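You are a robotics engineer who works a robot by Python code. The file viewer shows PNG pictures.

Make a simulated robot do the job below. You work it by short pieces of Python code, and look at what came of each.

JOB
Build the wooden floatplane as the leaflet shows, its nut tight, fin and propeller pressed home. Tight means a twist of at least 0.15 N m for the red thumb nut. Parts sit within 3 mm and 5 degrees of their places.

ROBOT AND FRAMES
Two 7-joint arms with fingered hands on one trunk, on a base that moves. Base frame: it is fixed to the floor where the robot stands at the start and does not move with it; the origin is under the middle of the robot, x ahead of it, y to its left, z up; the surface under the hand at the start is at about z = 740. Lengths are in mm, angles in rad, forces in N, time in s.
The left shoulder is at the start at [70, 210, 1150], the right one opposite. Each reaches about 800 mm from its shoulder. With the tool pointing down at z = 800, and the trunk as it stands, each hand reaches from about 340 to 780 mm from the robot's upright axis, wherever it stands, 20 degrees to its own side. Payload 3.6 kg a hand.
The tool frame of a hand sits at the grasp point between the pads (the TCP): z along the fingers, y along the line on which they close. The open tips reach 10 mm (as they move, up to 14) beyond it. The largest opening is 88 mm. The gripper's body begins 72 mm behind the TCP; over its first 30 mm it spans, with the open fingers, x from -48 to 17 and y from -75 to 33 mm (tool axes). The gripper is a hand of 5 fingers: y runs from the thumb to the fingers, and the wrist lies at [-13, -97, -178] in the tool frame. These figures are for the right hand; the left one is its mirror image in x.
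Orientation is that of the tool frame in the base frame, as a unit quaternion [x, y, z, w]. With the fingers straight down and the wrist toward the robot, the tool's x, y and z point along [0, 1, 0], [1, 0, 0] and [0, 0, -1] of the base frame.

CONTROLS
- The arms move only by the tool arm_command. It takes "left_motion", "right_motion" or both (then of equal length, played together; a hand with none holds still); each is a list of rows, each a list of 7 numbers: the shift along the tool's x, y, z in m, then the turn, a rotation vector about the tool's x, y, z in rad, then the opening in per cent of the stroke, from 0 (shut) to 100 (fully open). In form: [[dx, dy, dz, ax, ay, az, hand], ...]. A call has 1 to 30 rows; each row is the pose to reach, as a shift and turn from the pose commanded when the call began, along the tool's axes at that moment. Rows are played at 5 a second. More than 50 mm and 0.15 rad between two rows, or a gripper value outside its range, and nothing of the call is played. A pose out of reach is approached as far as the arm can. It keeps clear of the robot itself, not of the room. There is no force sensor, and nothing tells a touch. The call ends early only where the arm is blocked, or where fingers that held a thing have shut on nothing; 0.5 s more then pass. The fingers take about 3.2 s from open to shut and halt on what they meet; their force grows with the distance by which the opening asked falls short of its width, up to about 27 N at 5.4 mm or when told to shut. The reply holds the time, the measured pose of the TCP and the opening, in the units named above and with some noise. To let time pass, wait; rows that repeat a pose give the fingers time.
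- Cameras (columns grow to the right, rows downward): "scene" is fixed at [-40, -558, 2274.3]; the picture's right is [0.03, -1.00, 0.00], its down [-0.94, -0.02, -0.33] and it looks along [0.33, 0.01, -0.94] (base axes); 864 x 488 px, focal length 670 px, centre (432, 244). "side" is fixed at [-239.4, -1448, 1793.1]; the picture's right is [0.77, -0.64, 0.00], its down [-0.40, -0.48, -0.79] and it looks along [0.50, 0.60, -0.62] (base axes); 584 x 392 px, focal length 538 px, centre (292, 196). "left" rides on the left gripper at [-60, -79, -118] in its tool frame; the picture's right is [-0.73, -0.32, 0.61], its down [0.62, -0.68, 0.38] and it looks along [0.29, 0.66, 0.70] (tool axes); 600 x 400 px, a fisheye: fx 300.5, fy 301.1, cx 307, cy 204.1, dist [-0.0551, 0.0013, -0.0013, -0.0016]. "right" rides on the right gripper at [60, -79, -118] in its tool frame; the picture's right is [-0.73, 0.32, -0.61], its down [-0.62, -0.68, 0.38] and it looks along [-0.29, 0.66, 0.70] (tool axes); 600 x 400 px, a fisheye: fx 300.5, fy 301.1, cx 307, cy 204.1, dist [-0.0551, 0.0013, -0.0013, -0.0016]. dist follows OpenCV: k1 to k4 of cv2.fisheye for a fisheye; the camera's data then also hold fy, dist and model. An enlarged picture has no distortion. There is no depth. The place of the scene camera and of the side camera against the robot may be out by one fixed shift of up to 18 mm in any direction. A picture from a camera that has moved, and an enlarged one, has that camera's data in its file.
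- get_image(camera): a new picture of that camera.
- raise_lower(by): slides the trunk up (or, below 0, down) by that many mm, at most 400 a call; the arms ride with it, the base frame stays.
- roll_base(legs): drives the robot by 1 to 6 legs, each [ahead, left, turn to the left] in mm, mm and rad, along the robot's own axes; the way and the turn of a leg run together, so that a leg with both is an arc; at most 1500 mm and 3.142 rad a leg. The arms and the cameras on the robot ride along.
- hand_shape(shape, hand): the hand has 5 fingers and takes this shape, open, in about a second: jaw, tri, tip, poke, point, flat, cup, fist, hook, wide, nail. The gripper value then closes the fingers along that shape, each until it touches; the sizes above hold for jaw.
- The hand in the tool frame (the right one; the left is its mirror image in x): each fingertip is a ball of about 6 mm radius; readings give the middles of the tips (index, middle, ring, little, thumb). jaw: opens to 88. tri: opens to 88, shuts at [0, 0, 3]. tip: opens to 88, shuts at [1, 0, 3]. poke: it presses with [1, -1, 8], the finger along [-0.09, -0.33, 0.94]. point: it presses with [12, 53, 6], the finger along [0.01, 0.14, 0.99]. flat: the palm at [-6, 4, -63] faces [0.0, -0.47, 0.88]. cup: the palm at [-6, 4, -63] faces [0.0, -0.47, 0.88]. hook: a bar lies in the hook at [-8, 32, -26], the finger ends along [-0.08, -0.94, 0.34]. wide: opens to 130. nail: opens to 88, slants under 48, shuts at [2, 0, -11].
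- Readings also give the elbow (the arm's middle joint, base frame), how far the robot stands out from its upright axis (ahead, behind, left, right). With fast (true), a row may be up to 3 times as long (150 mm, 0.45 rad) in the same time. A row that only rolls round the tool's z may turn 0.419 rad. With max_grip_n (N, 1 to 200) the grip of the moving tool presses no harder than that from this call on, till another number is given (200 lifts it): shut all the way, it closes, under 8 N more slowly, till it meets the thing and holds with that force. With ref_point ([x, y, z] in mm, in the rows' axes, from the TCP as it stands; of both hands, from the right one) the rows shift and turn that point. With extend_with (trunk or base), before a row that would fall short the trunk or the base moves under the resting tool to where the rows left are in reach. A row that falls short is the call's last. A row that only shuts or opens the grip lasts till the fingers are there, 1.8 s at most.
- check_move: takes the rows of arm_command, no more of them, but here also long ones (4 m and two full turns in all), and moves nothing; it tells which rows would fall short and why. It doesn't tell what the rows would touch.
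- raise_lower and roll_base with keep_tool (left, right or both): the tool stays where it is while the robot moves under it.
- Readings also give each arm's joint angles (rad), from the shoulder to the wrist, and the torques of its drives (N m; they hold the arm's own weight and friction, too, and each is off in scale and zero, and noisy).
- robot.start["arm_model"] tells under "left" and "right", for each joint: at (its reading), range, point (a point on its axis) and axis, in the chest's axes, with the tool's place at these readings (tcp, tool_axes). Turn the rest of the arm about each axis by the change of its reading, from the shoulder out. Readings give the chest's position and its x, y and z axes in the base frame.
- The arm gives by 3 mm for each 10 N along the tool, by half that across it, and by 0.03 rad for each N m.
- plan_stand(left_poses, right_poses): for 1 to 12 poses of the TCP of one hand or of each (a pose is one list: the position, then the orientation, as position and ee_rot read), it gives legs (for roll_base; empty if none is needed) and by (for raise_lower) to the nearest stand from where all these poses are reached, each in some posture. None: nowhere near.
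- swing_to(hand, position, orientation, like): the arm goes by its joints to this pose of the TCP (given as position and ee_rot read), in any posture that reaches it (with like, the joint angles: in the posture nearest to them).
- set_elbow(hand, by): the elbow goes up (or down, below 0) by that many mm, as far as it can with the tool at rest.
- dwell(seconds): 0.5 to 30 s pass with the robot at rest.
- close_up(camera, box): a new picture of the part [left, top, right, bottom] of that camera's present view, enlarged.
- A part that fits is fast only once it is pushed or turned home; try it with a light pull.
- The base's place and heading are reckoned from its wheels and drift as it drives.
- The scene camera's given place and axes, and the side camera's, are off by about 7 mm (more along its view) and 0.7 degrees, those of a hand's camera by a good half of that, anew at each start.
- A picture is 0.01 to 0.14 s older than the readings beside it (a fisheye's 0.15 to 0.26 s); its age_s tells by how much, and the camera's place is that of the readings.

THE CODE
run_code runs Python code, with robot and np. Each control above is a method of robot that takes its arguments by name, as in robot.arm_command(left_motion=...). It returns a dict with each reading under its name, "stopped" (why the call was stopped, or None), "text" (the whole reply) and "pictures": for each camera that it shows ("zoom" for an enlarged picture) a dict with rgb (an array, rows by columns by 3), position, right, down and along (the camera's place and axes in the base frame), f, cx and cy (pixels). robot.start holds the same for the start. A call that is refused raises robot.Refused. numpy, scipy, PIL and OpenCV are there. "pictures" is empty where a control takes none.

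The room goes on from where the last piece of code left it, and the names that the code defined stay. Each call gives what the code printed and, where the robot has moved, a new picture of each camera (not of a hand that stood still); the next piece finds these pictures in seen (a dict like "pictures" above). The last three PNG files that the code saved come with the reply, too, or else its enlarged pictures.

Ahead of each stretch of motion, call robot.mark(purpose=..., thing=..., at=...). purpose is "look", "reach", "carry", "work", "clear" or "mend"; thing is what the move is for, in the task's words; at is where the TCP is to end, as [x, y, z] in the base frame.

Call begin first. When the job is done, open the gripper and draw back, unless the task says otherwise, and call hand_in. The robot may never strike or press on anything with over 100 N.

Request:
begin()

```text
The code runs in /workdir/runs/start0.
clock: 0.0
left_position: [566.1, -45.6, 1096.3]
left_ee_rot: [0.707, 0.707, 0.001, -0.002]
left_width: 87.7
left_shape: jaw
left_fingertips: [[-5.2, 49.6, 3.0], [9.6, 49.6, 3.2], [22.5, 49.1, -0.1], [35.5, 47.8, -16.3], [0.5, -49.3, 0.7]]
left_joint angles: [1.939, 0.187, -1.658, 1.477, 1.309, -1.412, 1.323]
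left_joint torques: [15.38, 2.88, 7.1, -0.97, -0.69, 0.19, -0.12]
left_elbow: [352.5, 236.5, 1258.4]
right_position: [380.5, -422.7, 1078.3]
right_ee_rot: [0.708, 0.707, 0.0, -0.001]
right_width: 87.7
right_shape: jaw
right_fingertips: [[5.5, 48.8, 2.3], [-8.9, 50.1, 2.7], [-22.4, 49.4, 0.1], [-35.7, 48.3, -16.4], [-0.2, -50.2, 1.3]]
right_joint angles: [-1.068, 1.33, 1.541, 2.192, 1.499, -1.414, 0.386]
right_joint torques: [3.13, 6.48, 7.32, -0.59, -0.12, 0.36, -0.02]
right_elbow: [33.0, -514.8, 1128.2]
trunk travel left (down, up): [-686.0, 254.0]
robot x, y, heading: [-0.9, 2.4, 0.003]
stands out: [631.0, 267.0, 298.0, 578.0]
chest position: [3.7, -1.7, 1150.8]
chest axes: [[1.0, 0.0, -0.0022], [0.0, 1.0, 0.0017], [0.0022, -0.0017, 1.0]]
at 0 s; pictures: scene, right, left, side
```

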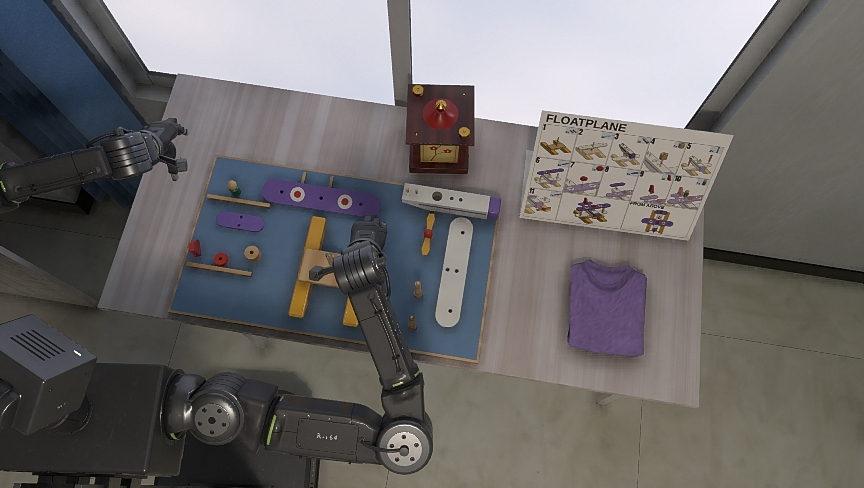

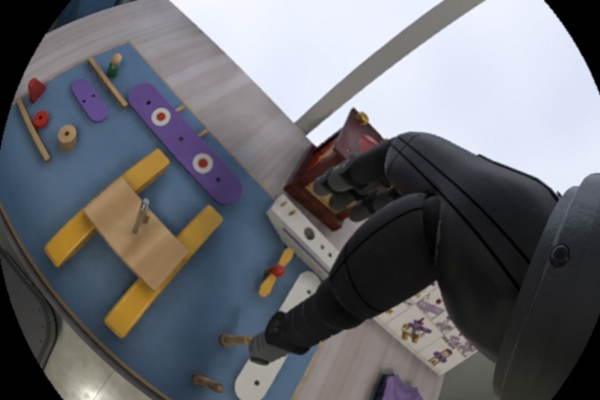

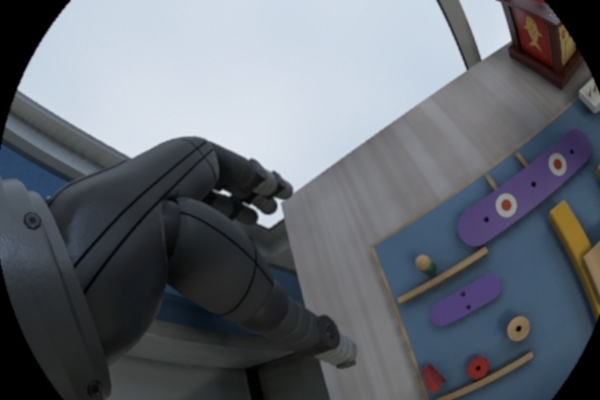

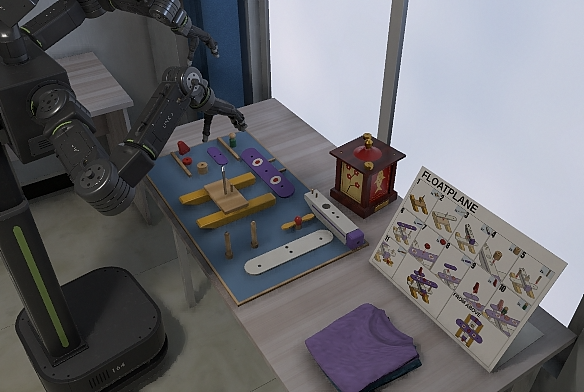

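```python
from PIL import Image
print(robot.start.keys())
def zoom(cam, box, name=None):
    r = robot.close_up(camera=cam, box=box)
    p = r['pictures']['zoom']
    if name: Image.fromarray(p['rgb']).save(name)
    return p
p=zoom('scene',[515,105,740,245],'leaf.png')
print(p['rgb'].shape, {k:v for k,v in p.items() if k!='rgb'})
p=zoom('side',[365,160,580,380],'leaf2.png')
print(robot.start['arm_model'])
```

```text
dict_keys(['stopped', 'text', 'clock', 'left_position', 'left_ee_rot', 'left_width', 'left_shape', 'left_fingertips', 'left_joint angles', 'left_joint torques', 'left_elbow', 'right_position', 'right_ee_rot', 'right_width', 'right_shape', 'right_fingertips', 'right_joint angles', 'right_joint torques', 'right_elbow', 'trunk travel left (down, up)', 'robot x, y, heading', 'stands out', 'chest position', 'chest axes', 'pictures', 'arm_model'])
(488, 864, 3) {'position': array([ -40. , -558. , 2274.3]), 'right': array([ 0.0262, -0.9997,  0.    ]), 'down': array([-0.9433, -0.0247, -0.3311]), 'along': array([ 0.331 ,  0.0087, -0.9436]), 'f': 2336.8, 'cx': -249.5, 'cy': 484.5, 'age_s': 0.093}
{'left': {'at': [1.93958, 0.18675, -1.65754, 1.4769, 1.30917, -1.41162, 1.32348], 'range': [[-1.15192, 2.96706], [-0.40143, 2.56563], [-2.56563, 2.56563], [0.03491, 2.51327], [-2.86234, 2.86234], [-1.41372, 1.41372], [-3.00197, 3.00197]], 'point': [[67.4, 144.3, 0.1], [67.4, 212.2, -0.1], [151.7, 229.4, 32.7], [354.3, 240.9, 108.8], [407.2, 159.7, 121.1], [464.4, -29.8, 125.4], [497.6, -29.9, 81.5]], 'axis': [[0.0, -1.0, 0.0017], [-0.3626, 0.0016, 0.932], [-0.9158, -0.1862, -0.356], [0.3462, 0.0836, -0.9344], [-0.2888, 0.9572, -0.0214], [-0.7727, -0.2462, -0.585], [-0.6039, 0.0013, 0.7971]], 'slides': [False, False, False, False, False, False, False], 'tcp': [561.7, -42.7,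 -52.2], 'tool_axes': [[-0.0004, 1.0, -0.0019], [1.0, 0.0004, 0.0026], [0.0026, -0.0019, -1.0]]}, 'right': {'at': [-1.06797, 1.33046, 1.54113, 2.19301, 1.49871, -1.41337, 0.38659], 'range': [[-1.15192, 2.96706], [-0.40143, 2.56563], [-2.56563, 2.56563], [0.03491, 2.51327], [-2.86234, 2.86234], [-1.41372, 1.41372], [-3.00197, 3.00197]], 'point': [[67.4, -140.4, 0.5], [67.4, -208.4, 0.6], [48.3, -297.8, -9.8], [28.7, -513.3, -21.3], [115.2, -505.5, 23.4], [278.2, -431.5, 108.0], [311.5, -431.6, 64.2]], 'axis': [[0.0, -1.0, 0.0017], [-0.4839, 0.0015, 0.8751], [-0.2083, -0.9714, -0.1136], [-0.4585, -0.0056, 0.8887], [0.8235, 0.3734, 0.4272], [0.3003, -0.9257, 0.2302], [0.6046, -0.0019, -0.7966]], 'slides': [False, False, False, False, False, False, False], 'tcp': [375.7, -419.4, -69.5], 'tool_axes': [[0.0, 1.0, -0.0024], [1.0, 0.0, 0.0034], [0.0034, -0.0024, -1.0]]}}
at 0 s; pictures: leaf.png, leaf2.png
```

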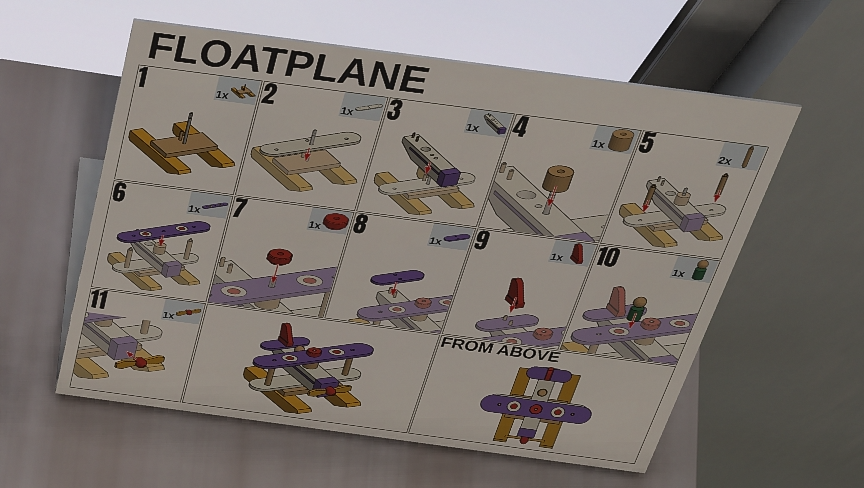

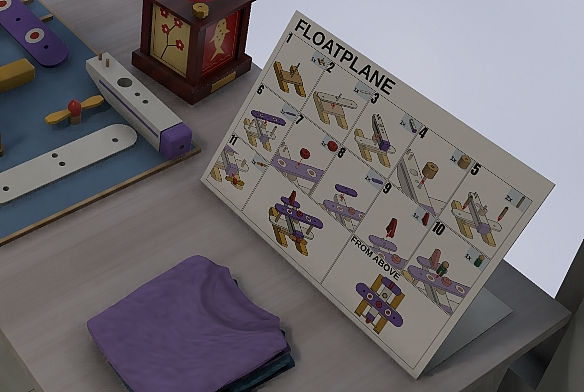

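```python
import cv2
def zs(cam,box,name,s=1):
    p=zoom(cam,box)
    im=Image.fromarray(p['rgb'])
    if s!=1: im=im.resize((int(im.width*s),int(im.height*s)),Image.LANCZOS)
    im.save(name); return p
zs('scene',[528,118,648,186],'a.png',1.8)
zs('scene',[610,125,730,193],'b.png',1.8)
zs('scene',[520,155,640,223],'c.png',1.8)
```

```text
at 0 s; pictures: a.png, b.png, c.png
```

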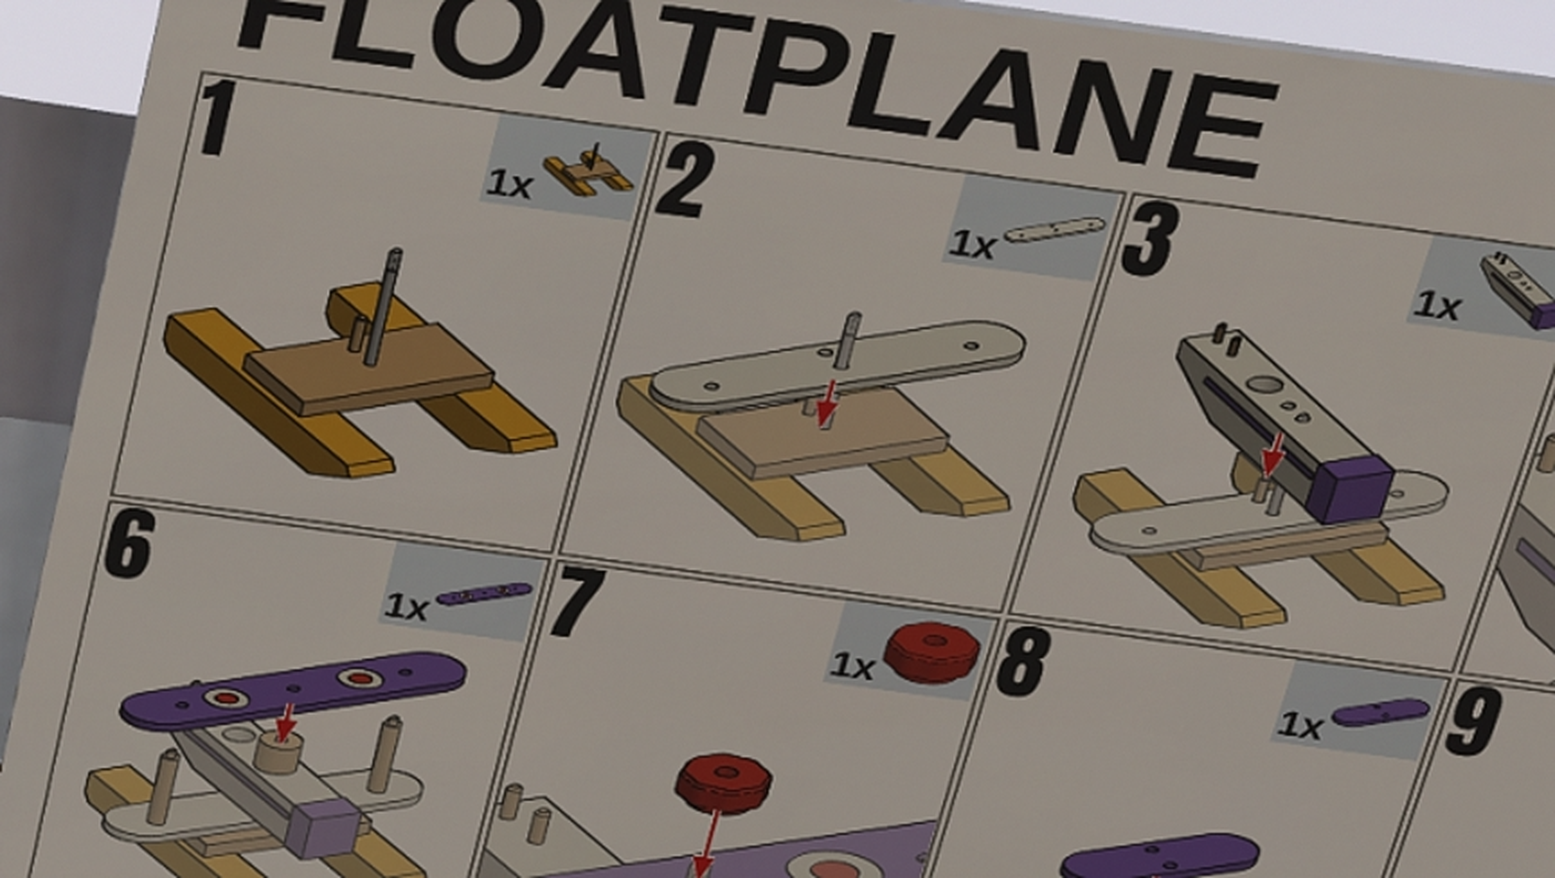

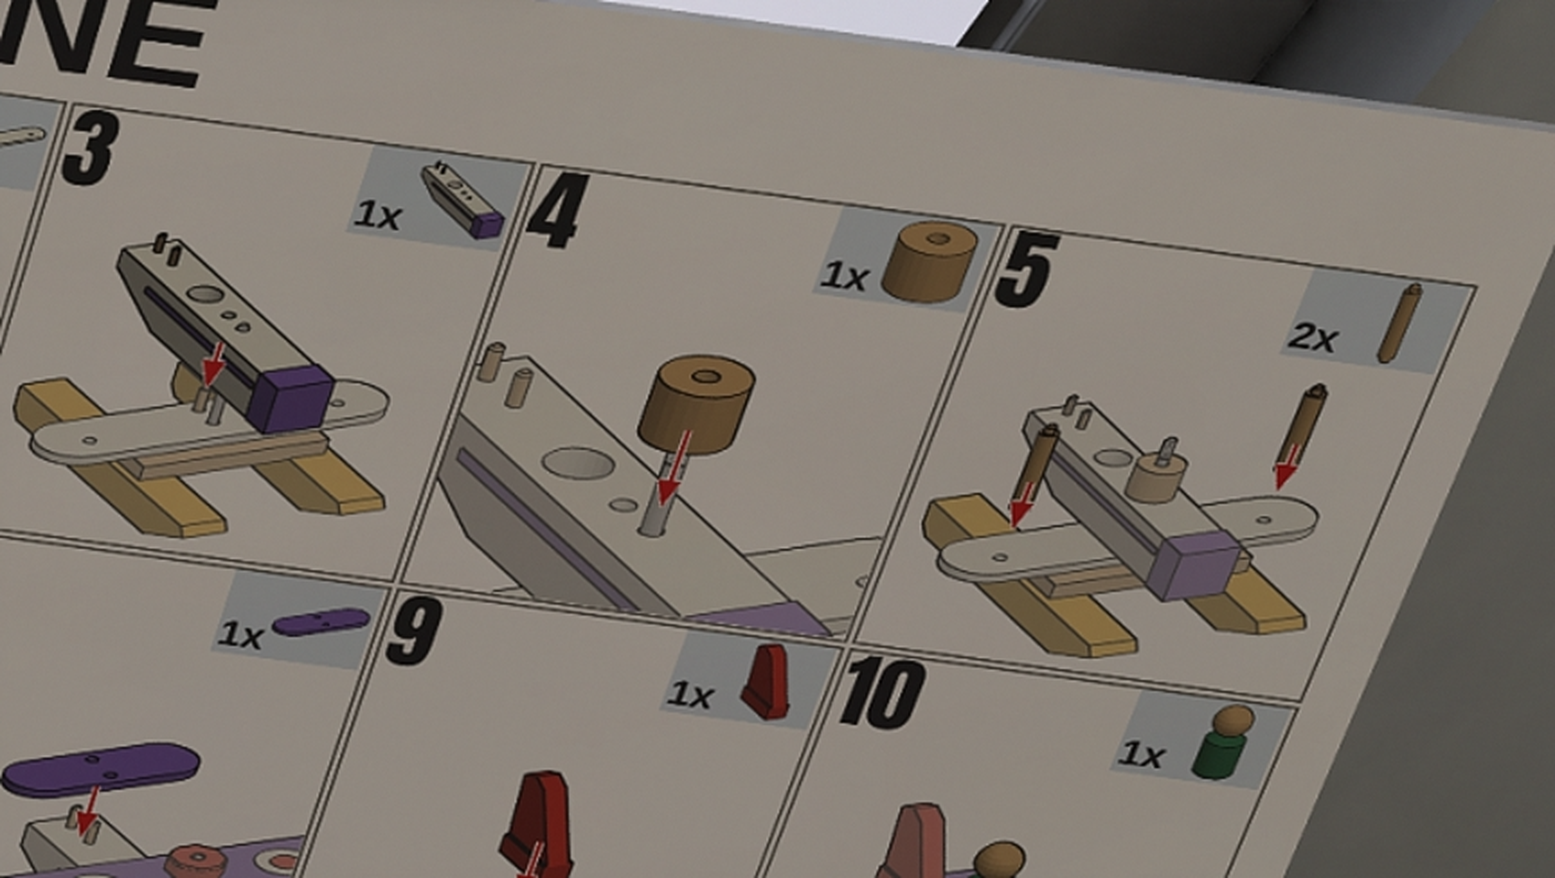

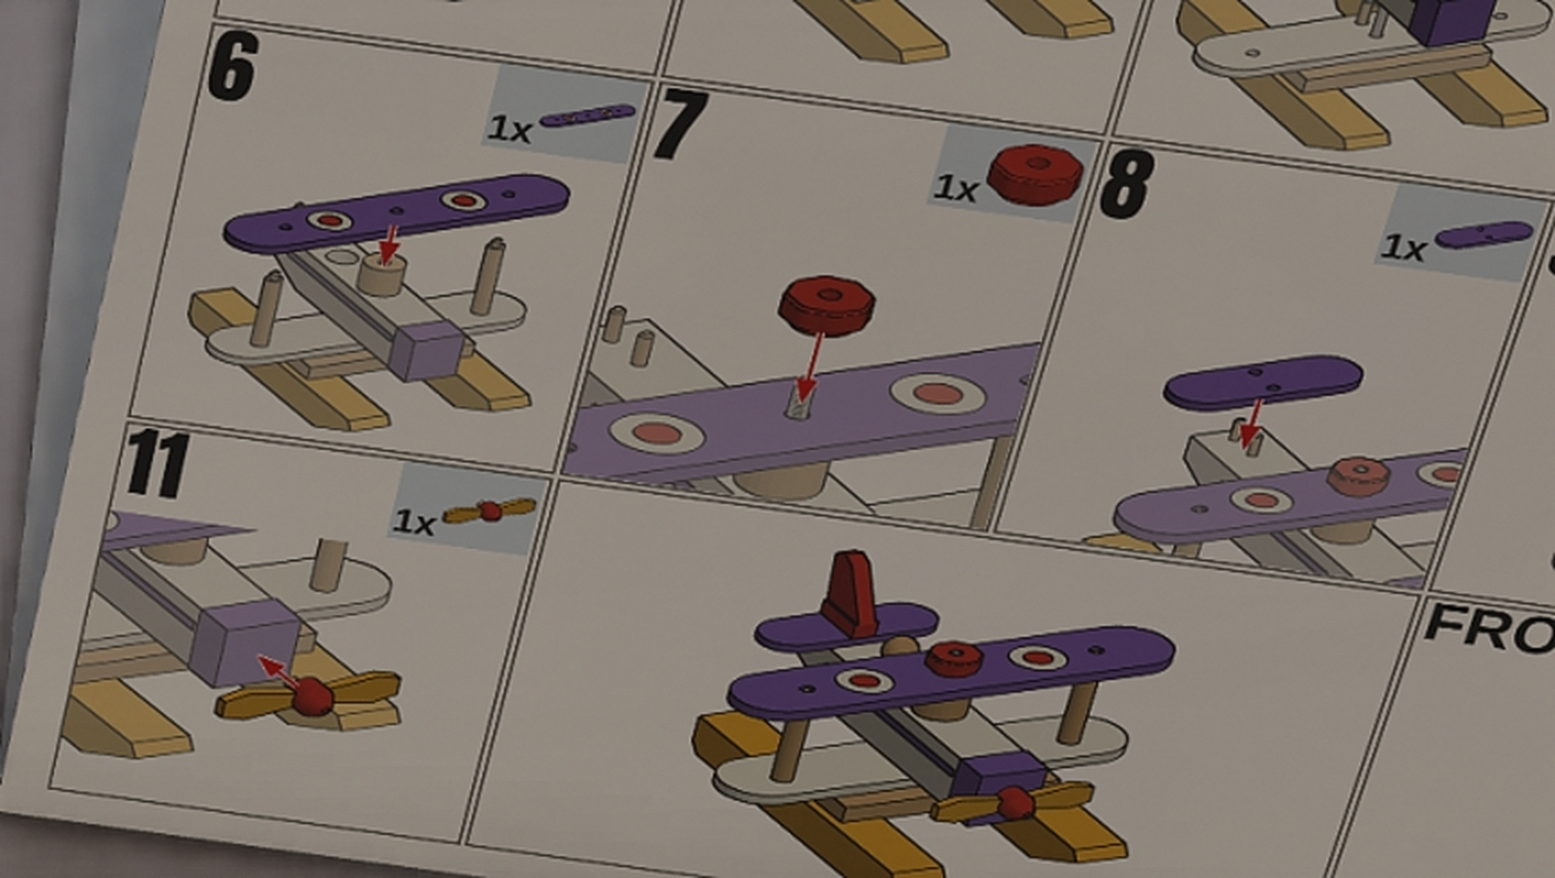

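```python
zs('scene',[600,170,720,238],'a.png',1.8)
zs('scene',[170,150,390,290],'b.png',1.8)
zs('scene',[340,170,520,340],'c.png',1.8)
```

```text
at 0 s; pictures: a.png, b.png, c.png
```

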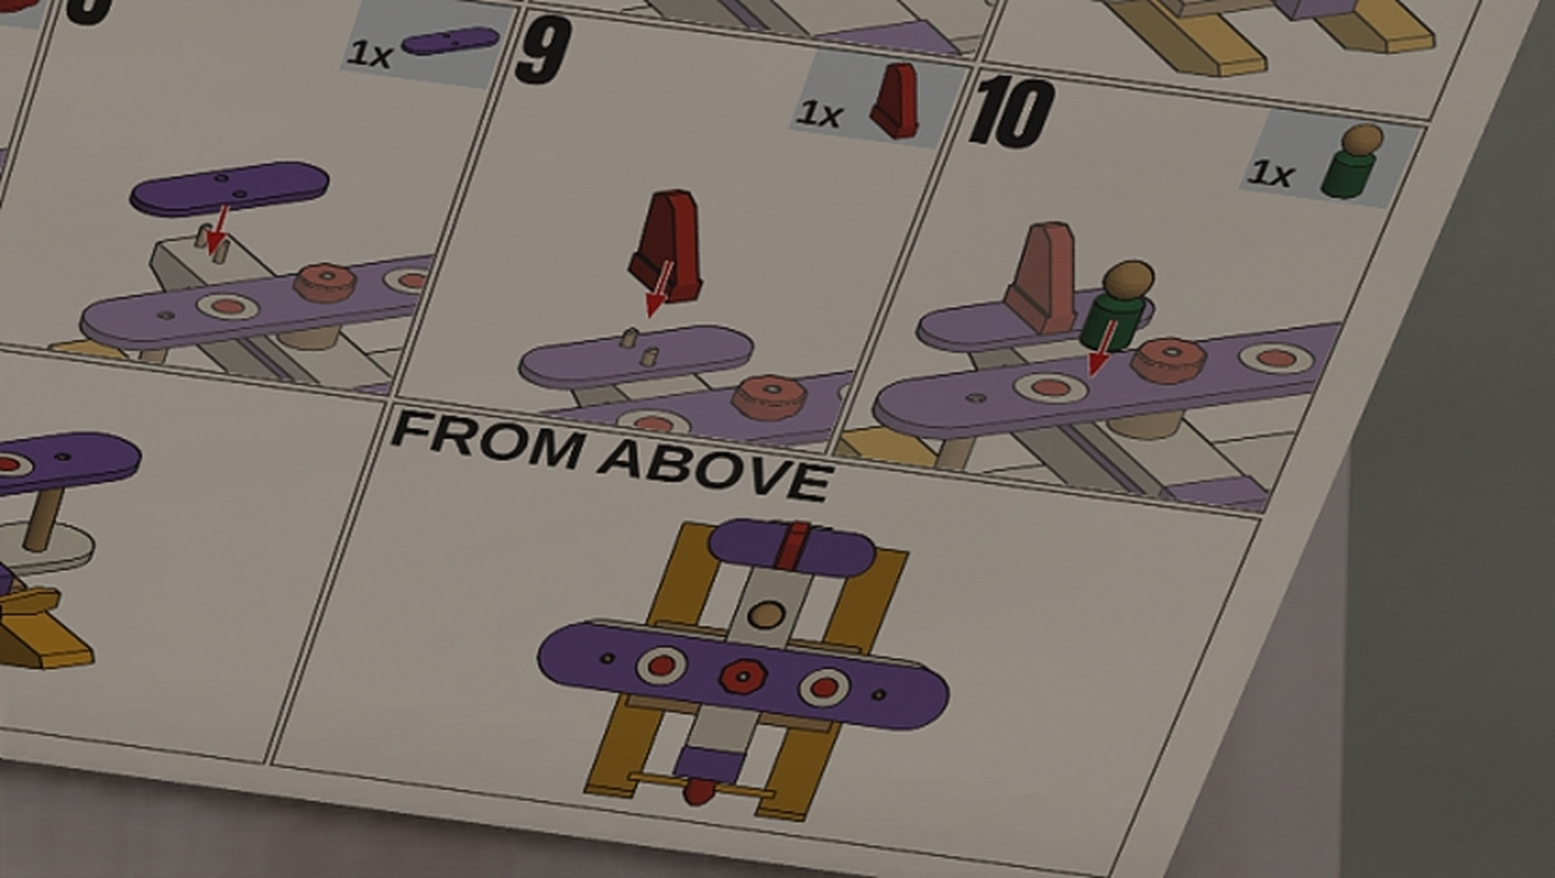

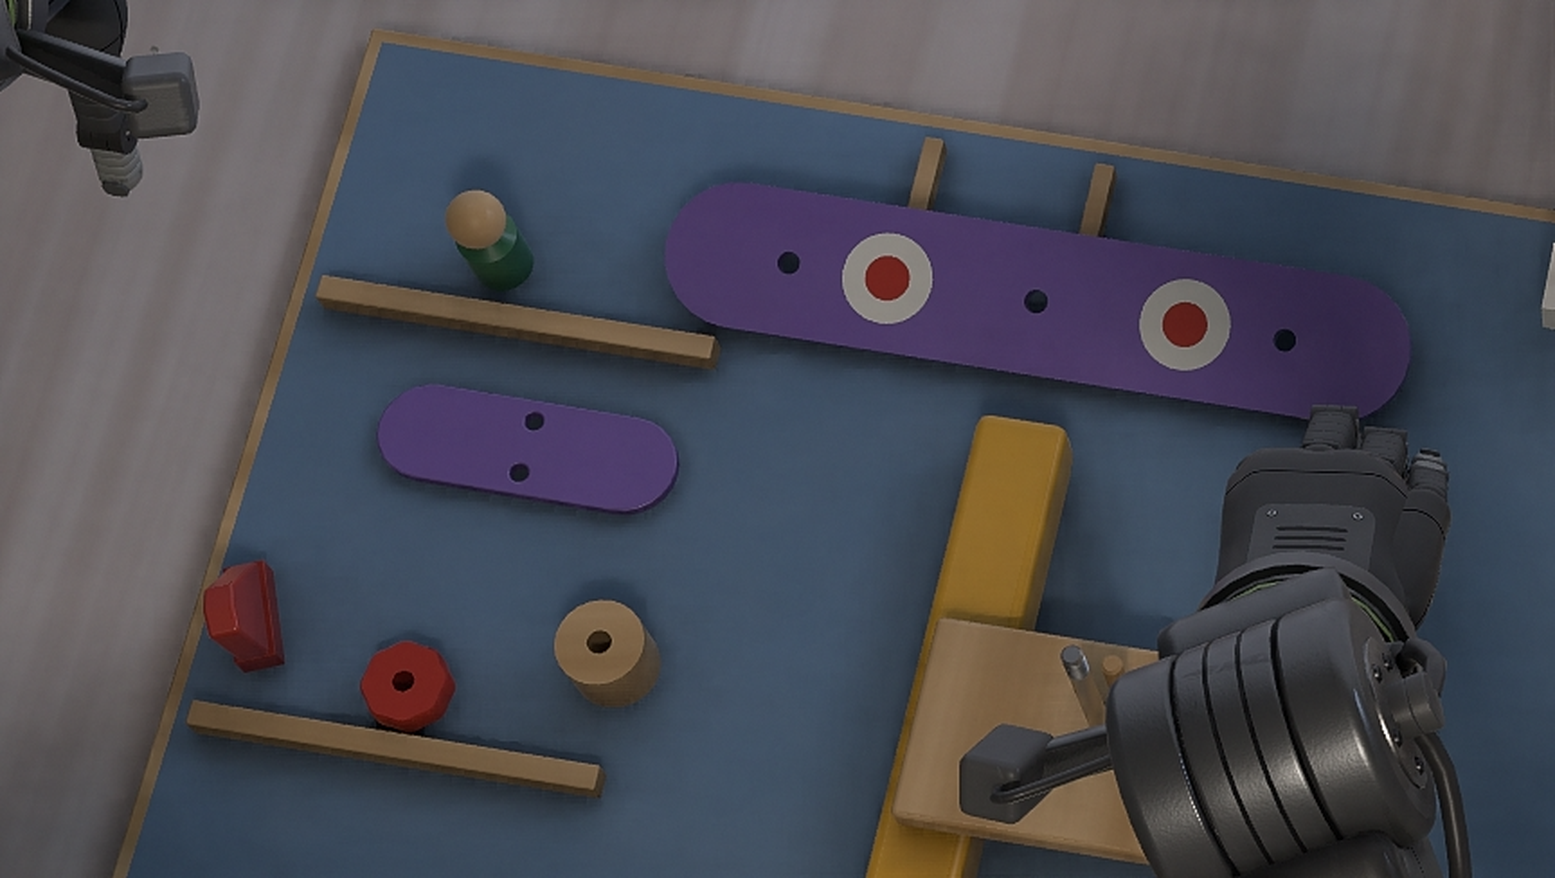

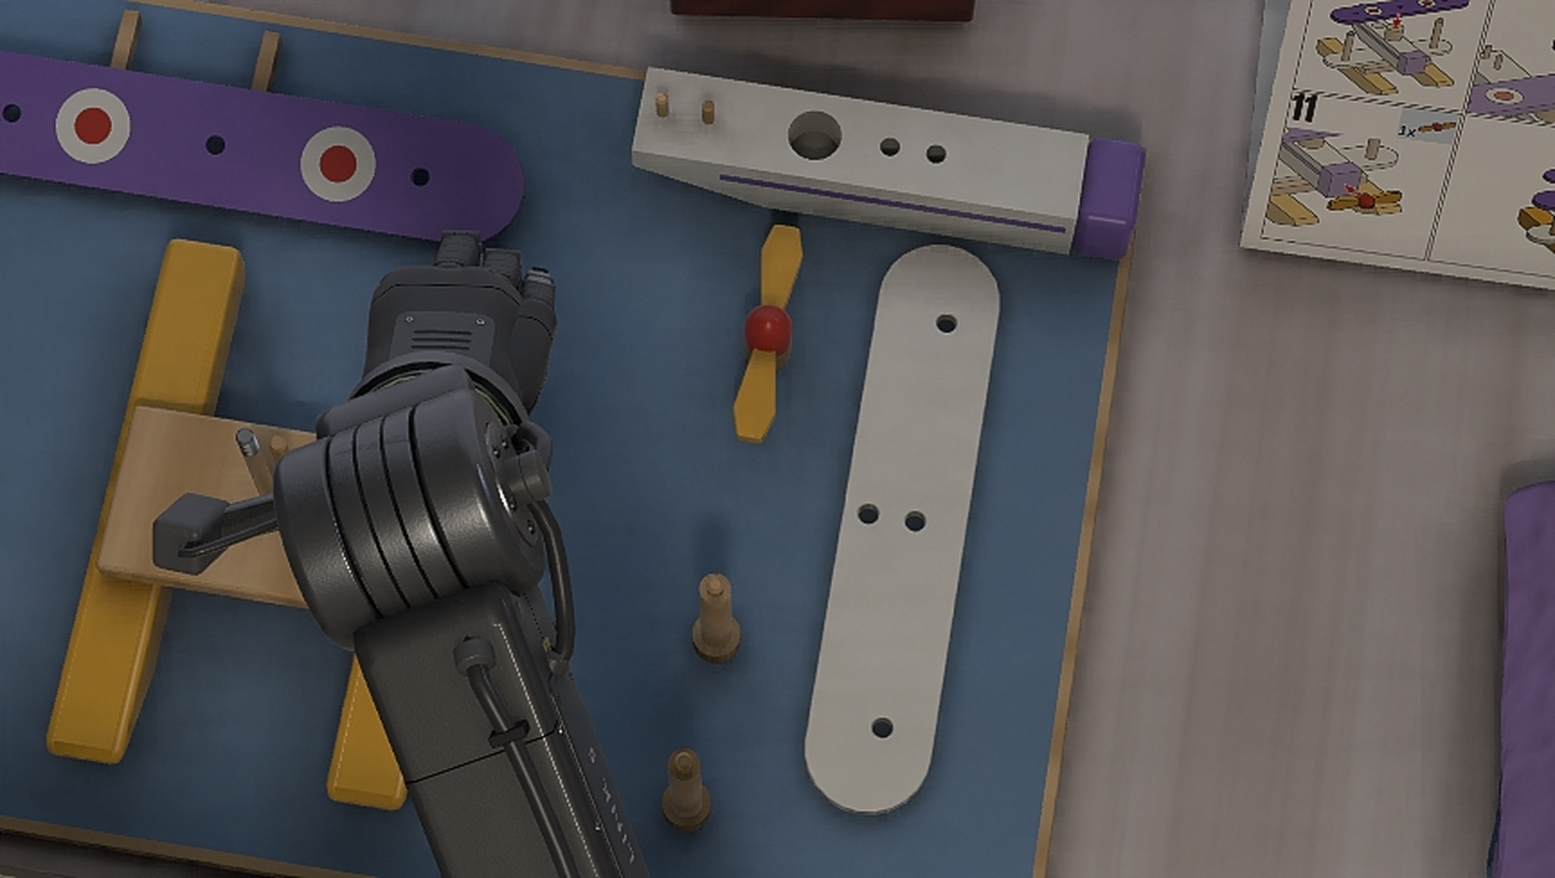

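```python
zs('side',[160,125,300,219],'a.png',2.6)
zs('side',[205,185,375,299],'b.png',2.6)
zs('side',[170,155,285,232],'c.png',2.6)
```

```text
at 0 s; pictures: a.png, b.png, c.png
```

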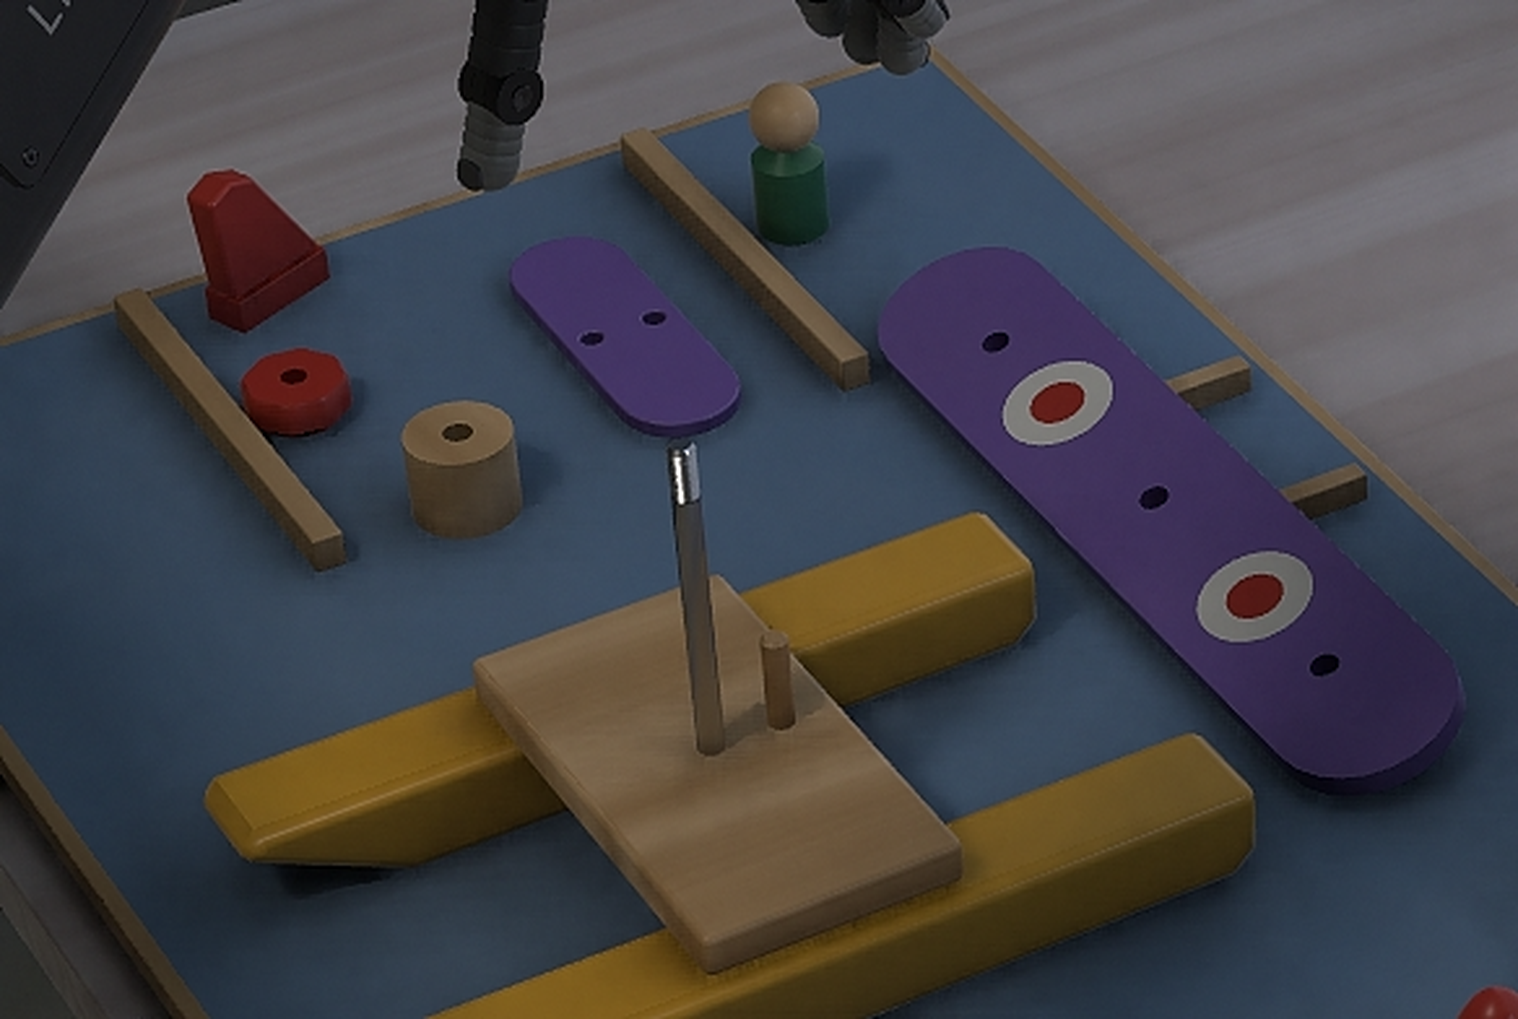

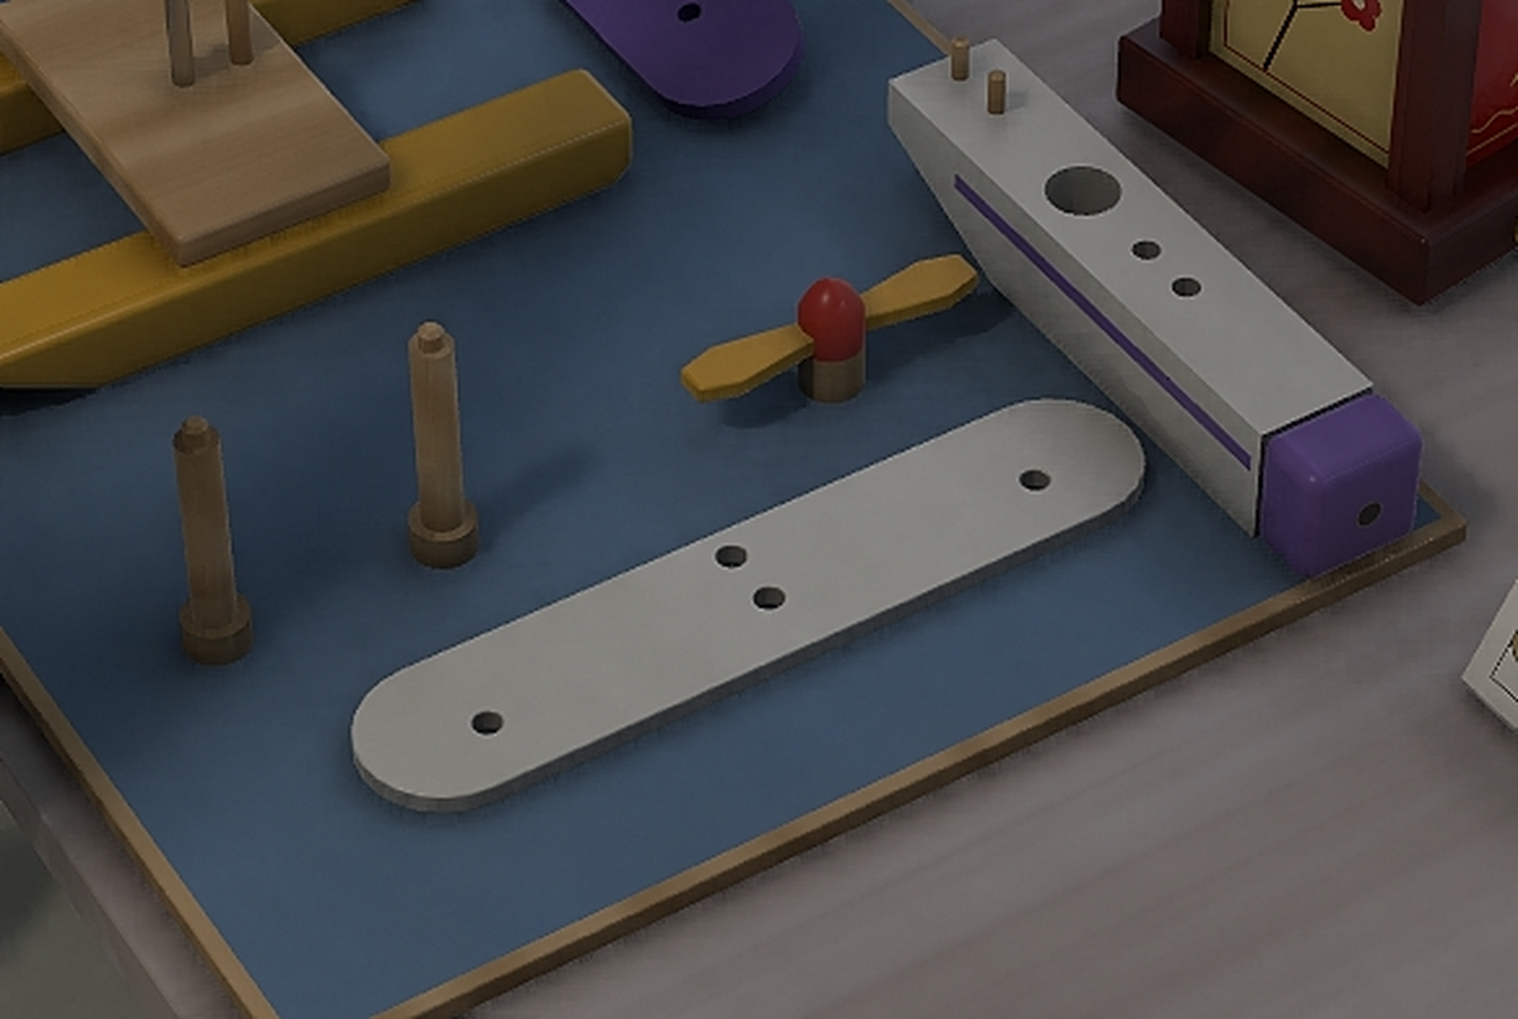

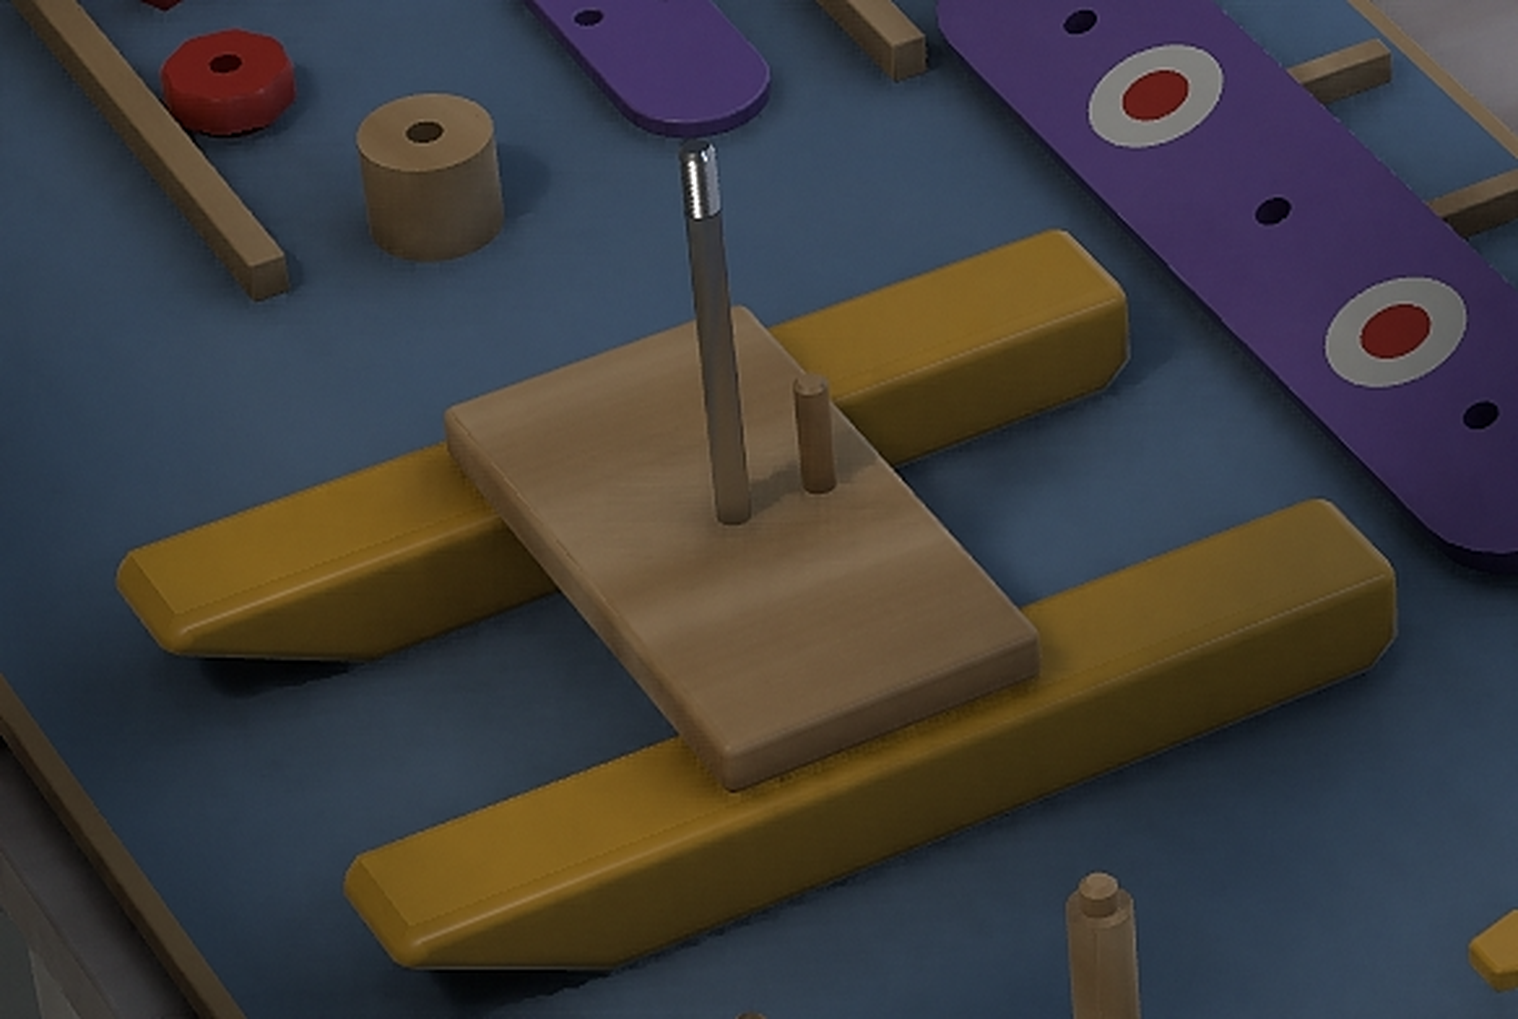

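```python
for nm,cam,box in [('a.png','right',[20,130,260,340]),('b.png','right',[170,190,370,400]),('c.png','left',[380,220,580,400])]:
    p=zs(cam,box,nm,2.4)
    print(p['rgb'].shape,{k:v for k,v in p.items() if k!='rgb'})
```

```text
(600, 600, 3) {'position': array([ 301.2, -363. , 1194.8]), 'right': array([ 0.324 , -0.7275,  0.6048]), 'down': array([-0.6809, -0.6232, -0.3847]), 'along': array([ 0.6568, -0.2872, -0.6973]), 'f': 232.3, 'cx': 497.9, 'cy': 101.7, 'age_s': 0.204}
(600, 600, 3) {'position': array([ 301.2, -363. , 1194.8]), 'right': array([ 0.324 , -0.7275,  0.6048]), 'down': array([-0.6809, -0.6232, -0.3847]), 'along': array([ 0.6568, -0.2872, -0.6973]), 'f': 638.9, 'cx': 415.6, 'cy': 32.6, 'age_s': 0.204}
(600, 600, 3) {'position': array([ 488. , -108.2, 1212.1]), 'right': array([-0.3233, -0.7259, -0.6071]), 'down': array([-0.6822,  0.6233, -0.3821]), 'along': array([ 0.6558,  0.2907, -0.6967]), 'f': 287.0, 'cx': -15.7, 'cy': -15.7, 'age_s': 0.199}
at 0 s; pictures: a.png, b.png, c.png
```

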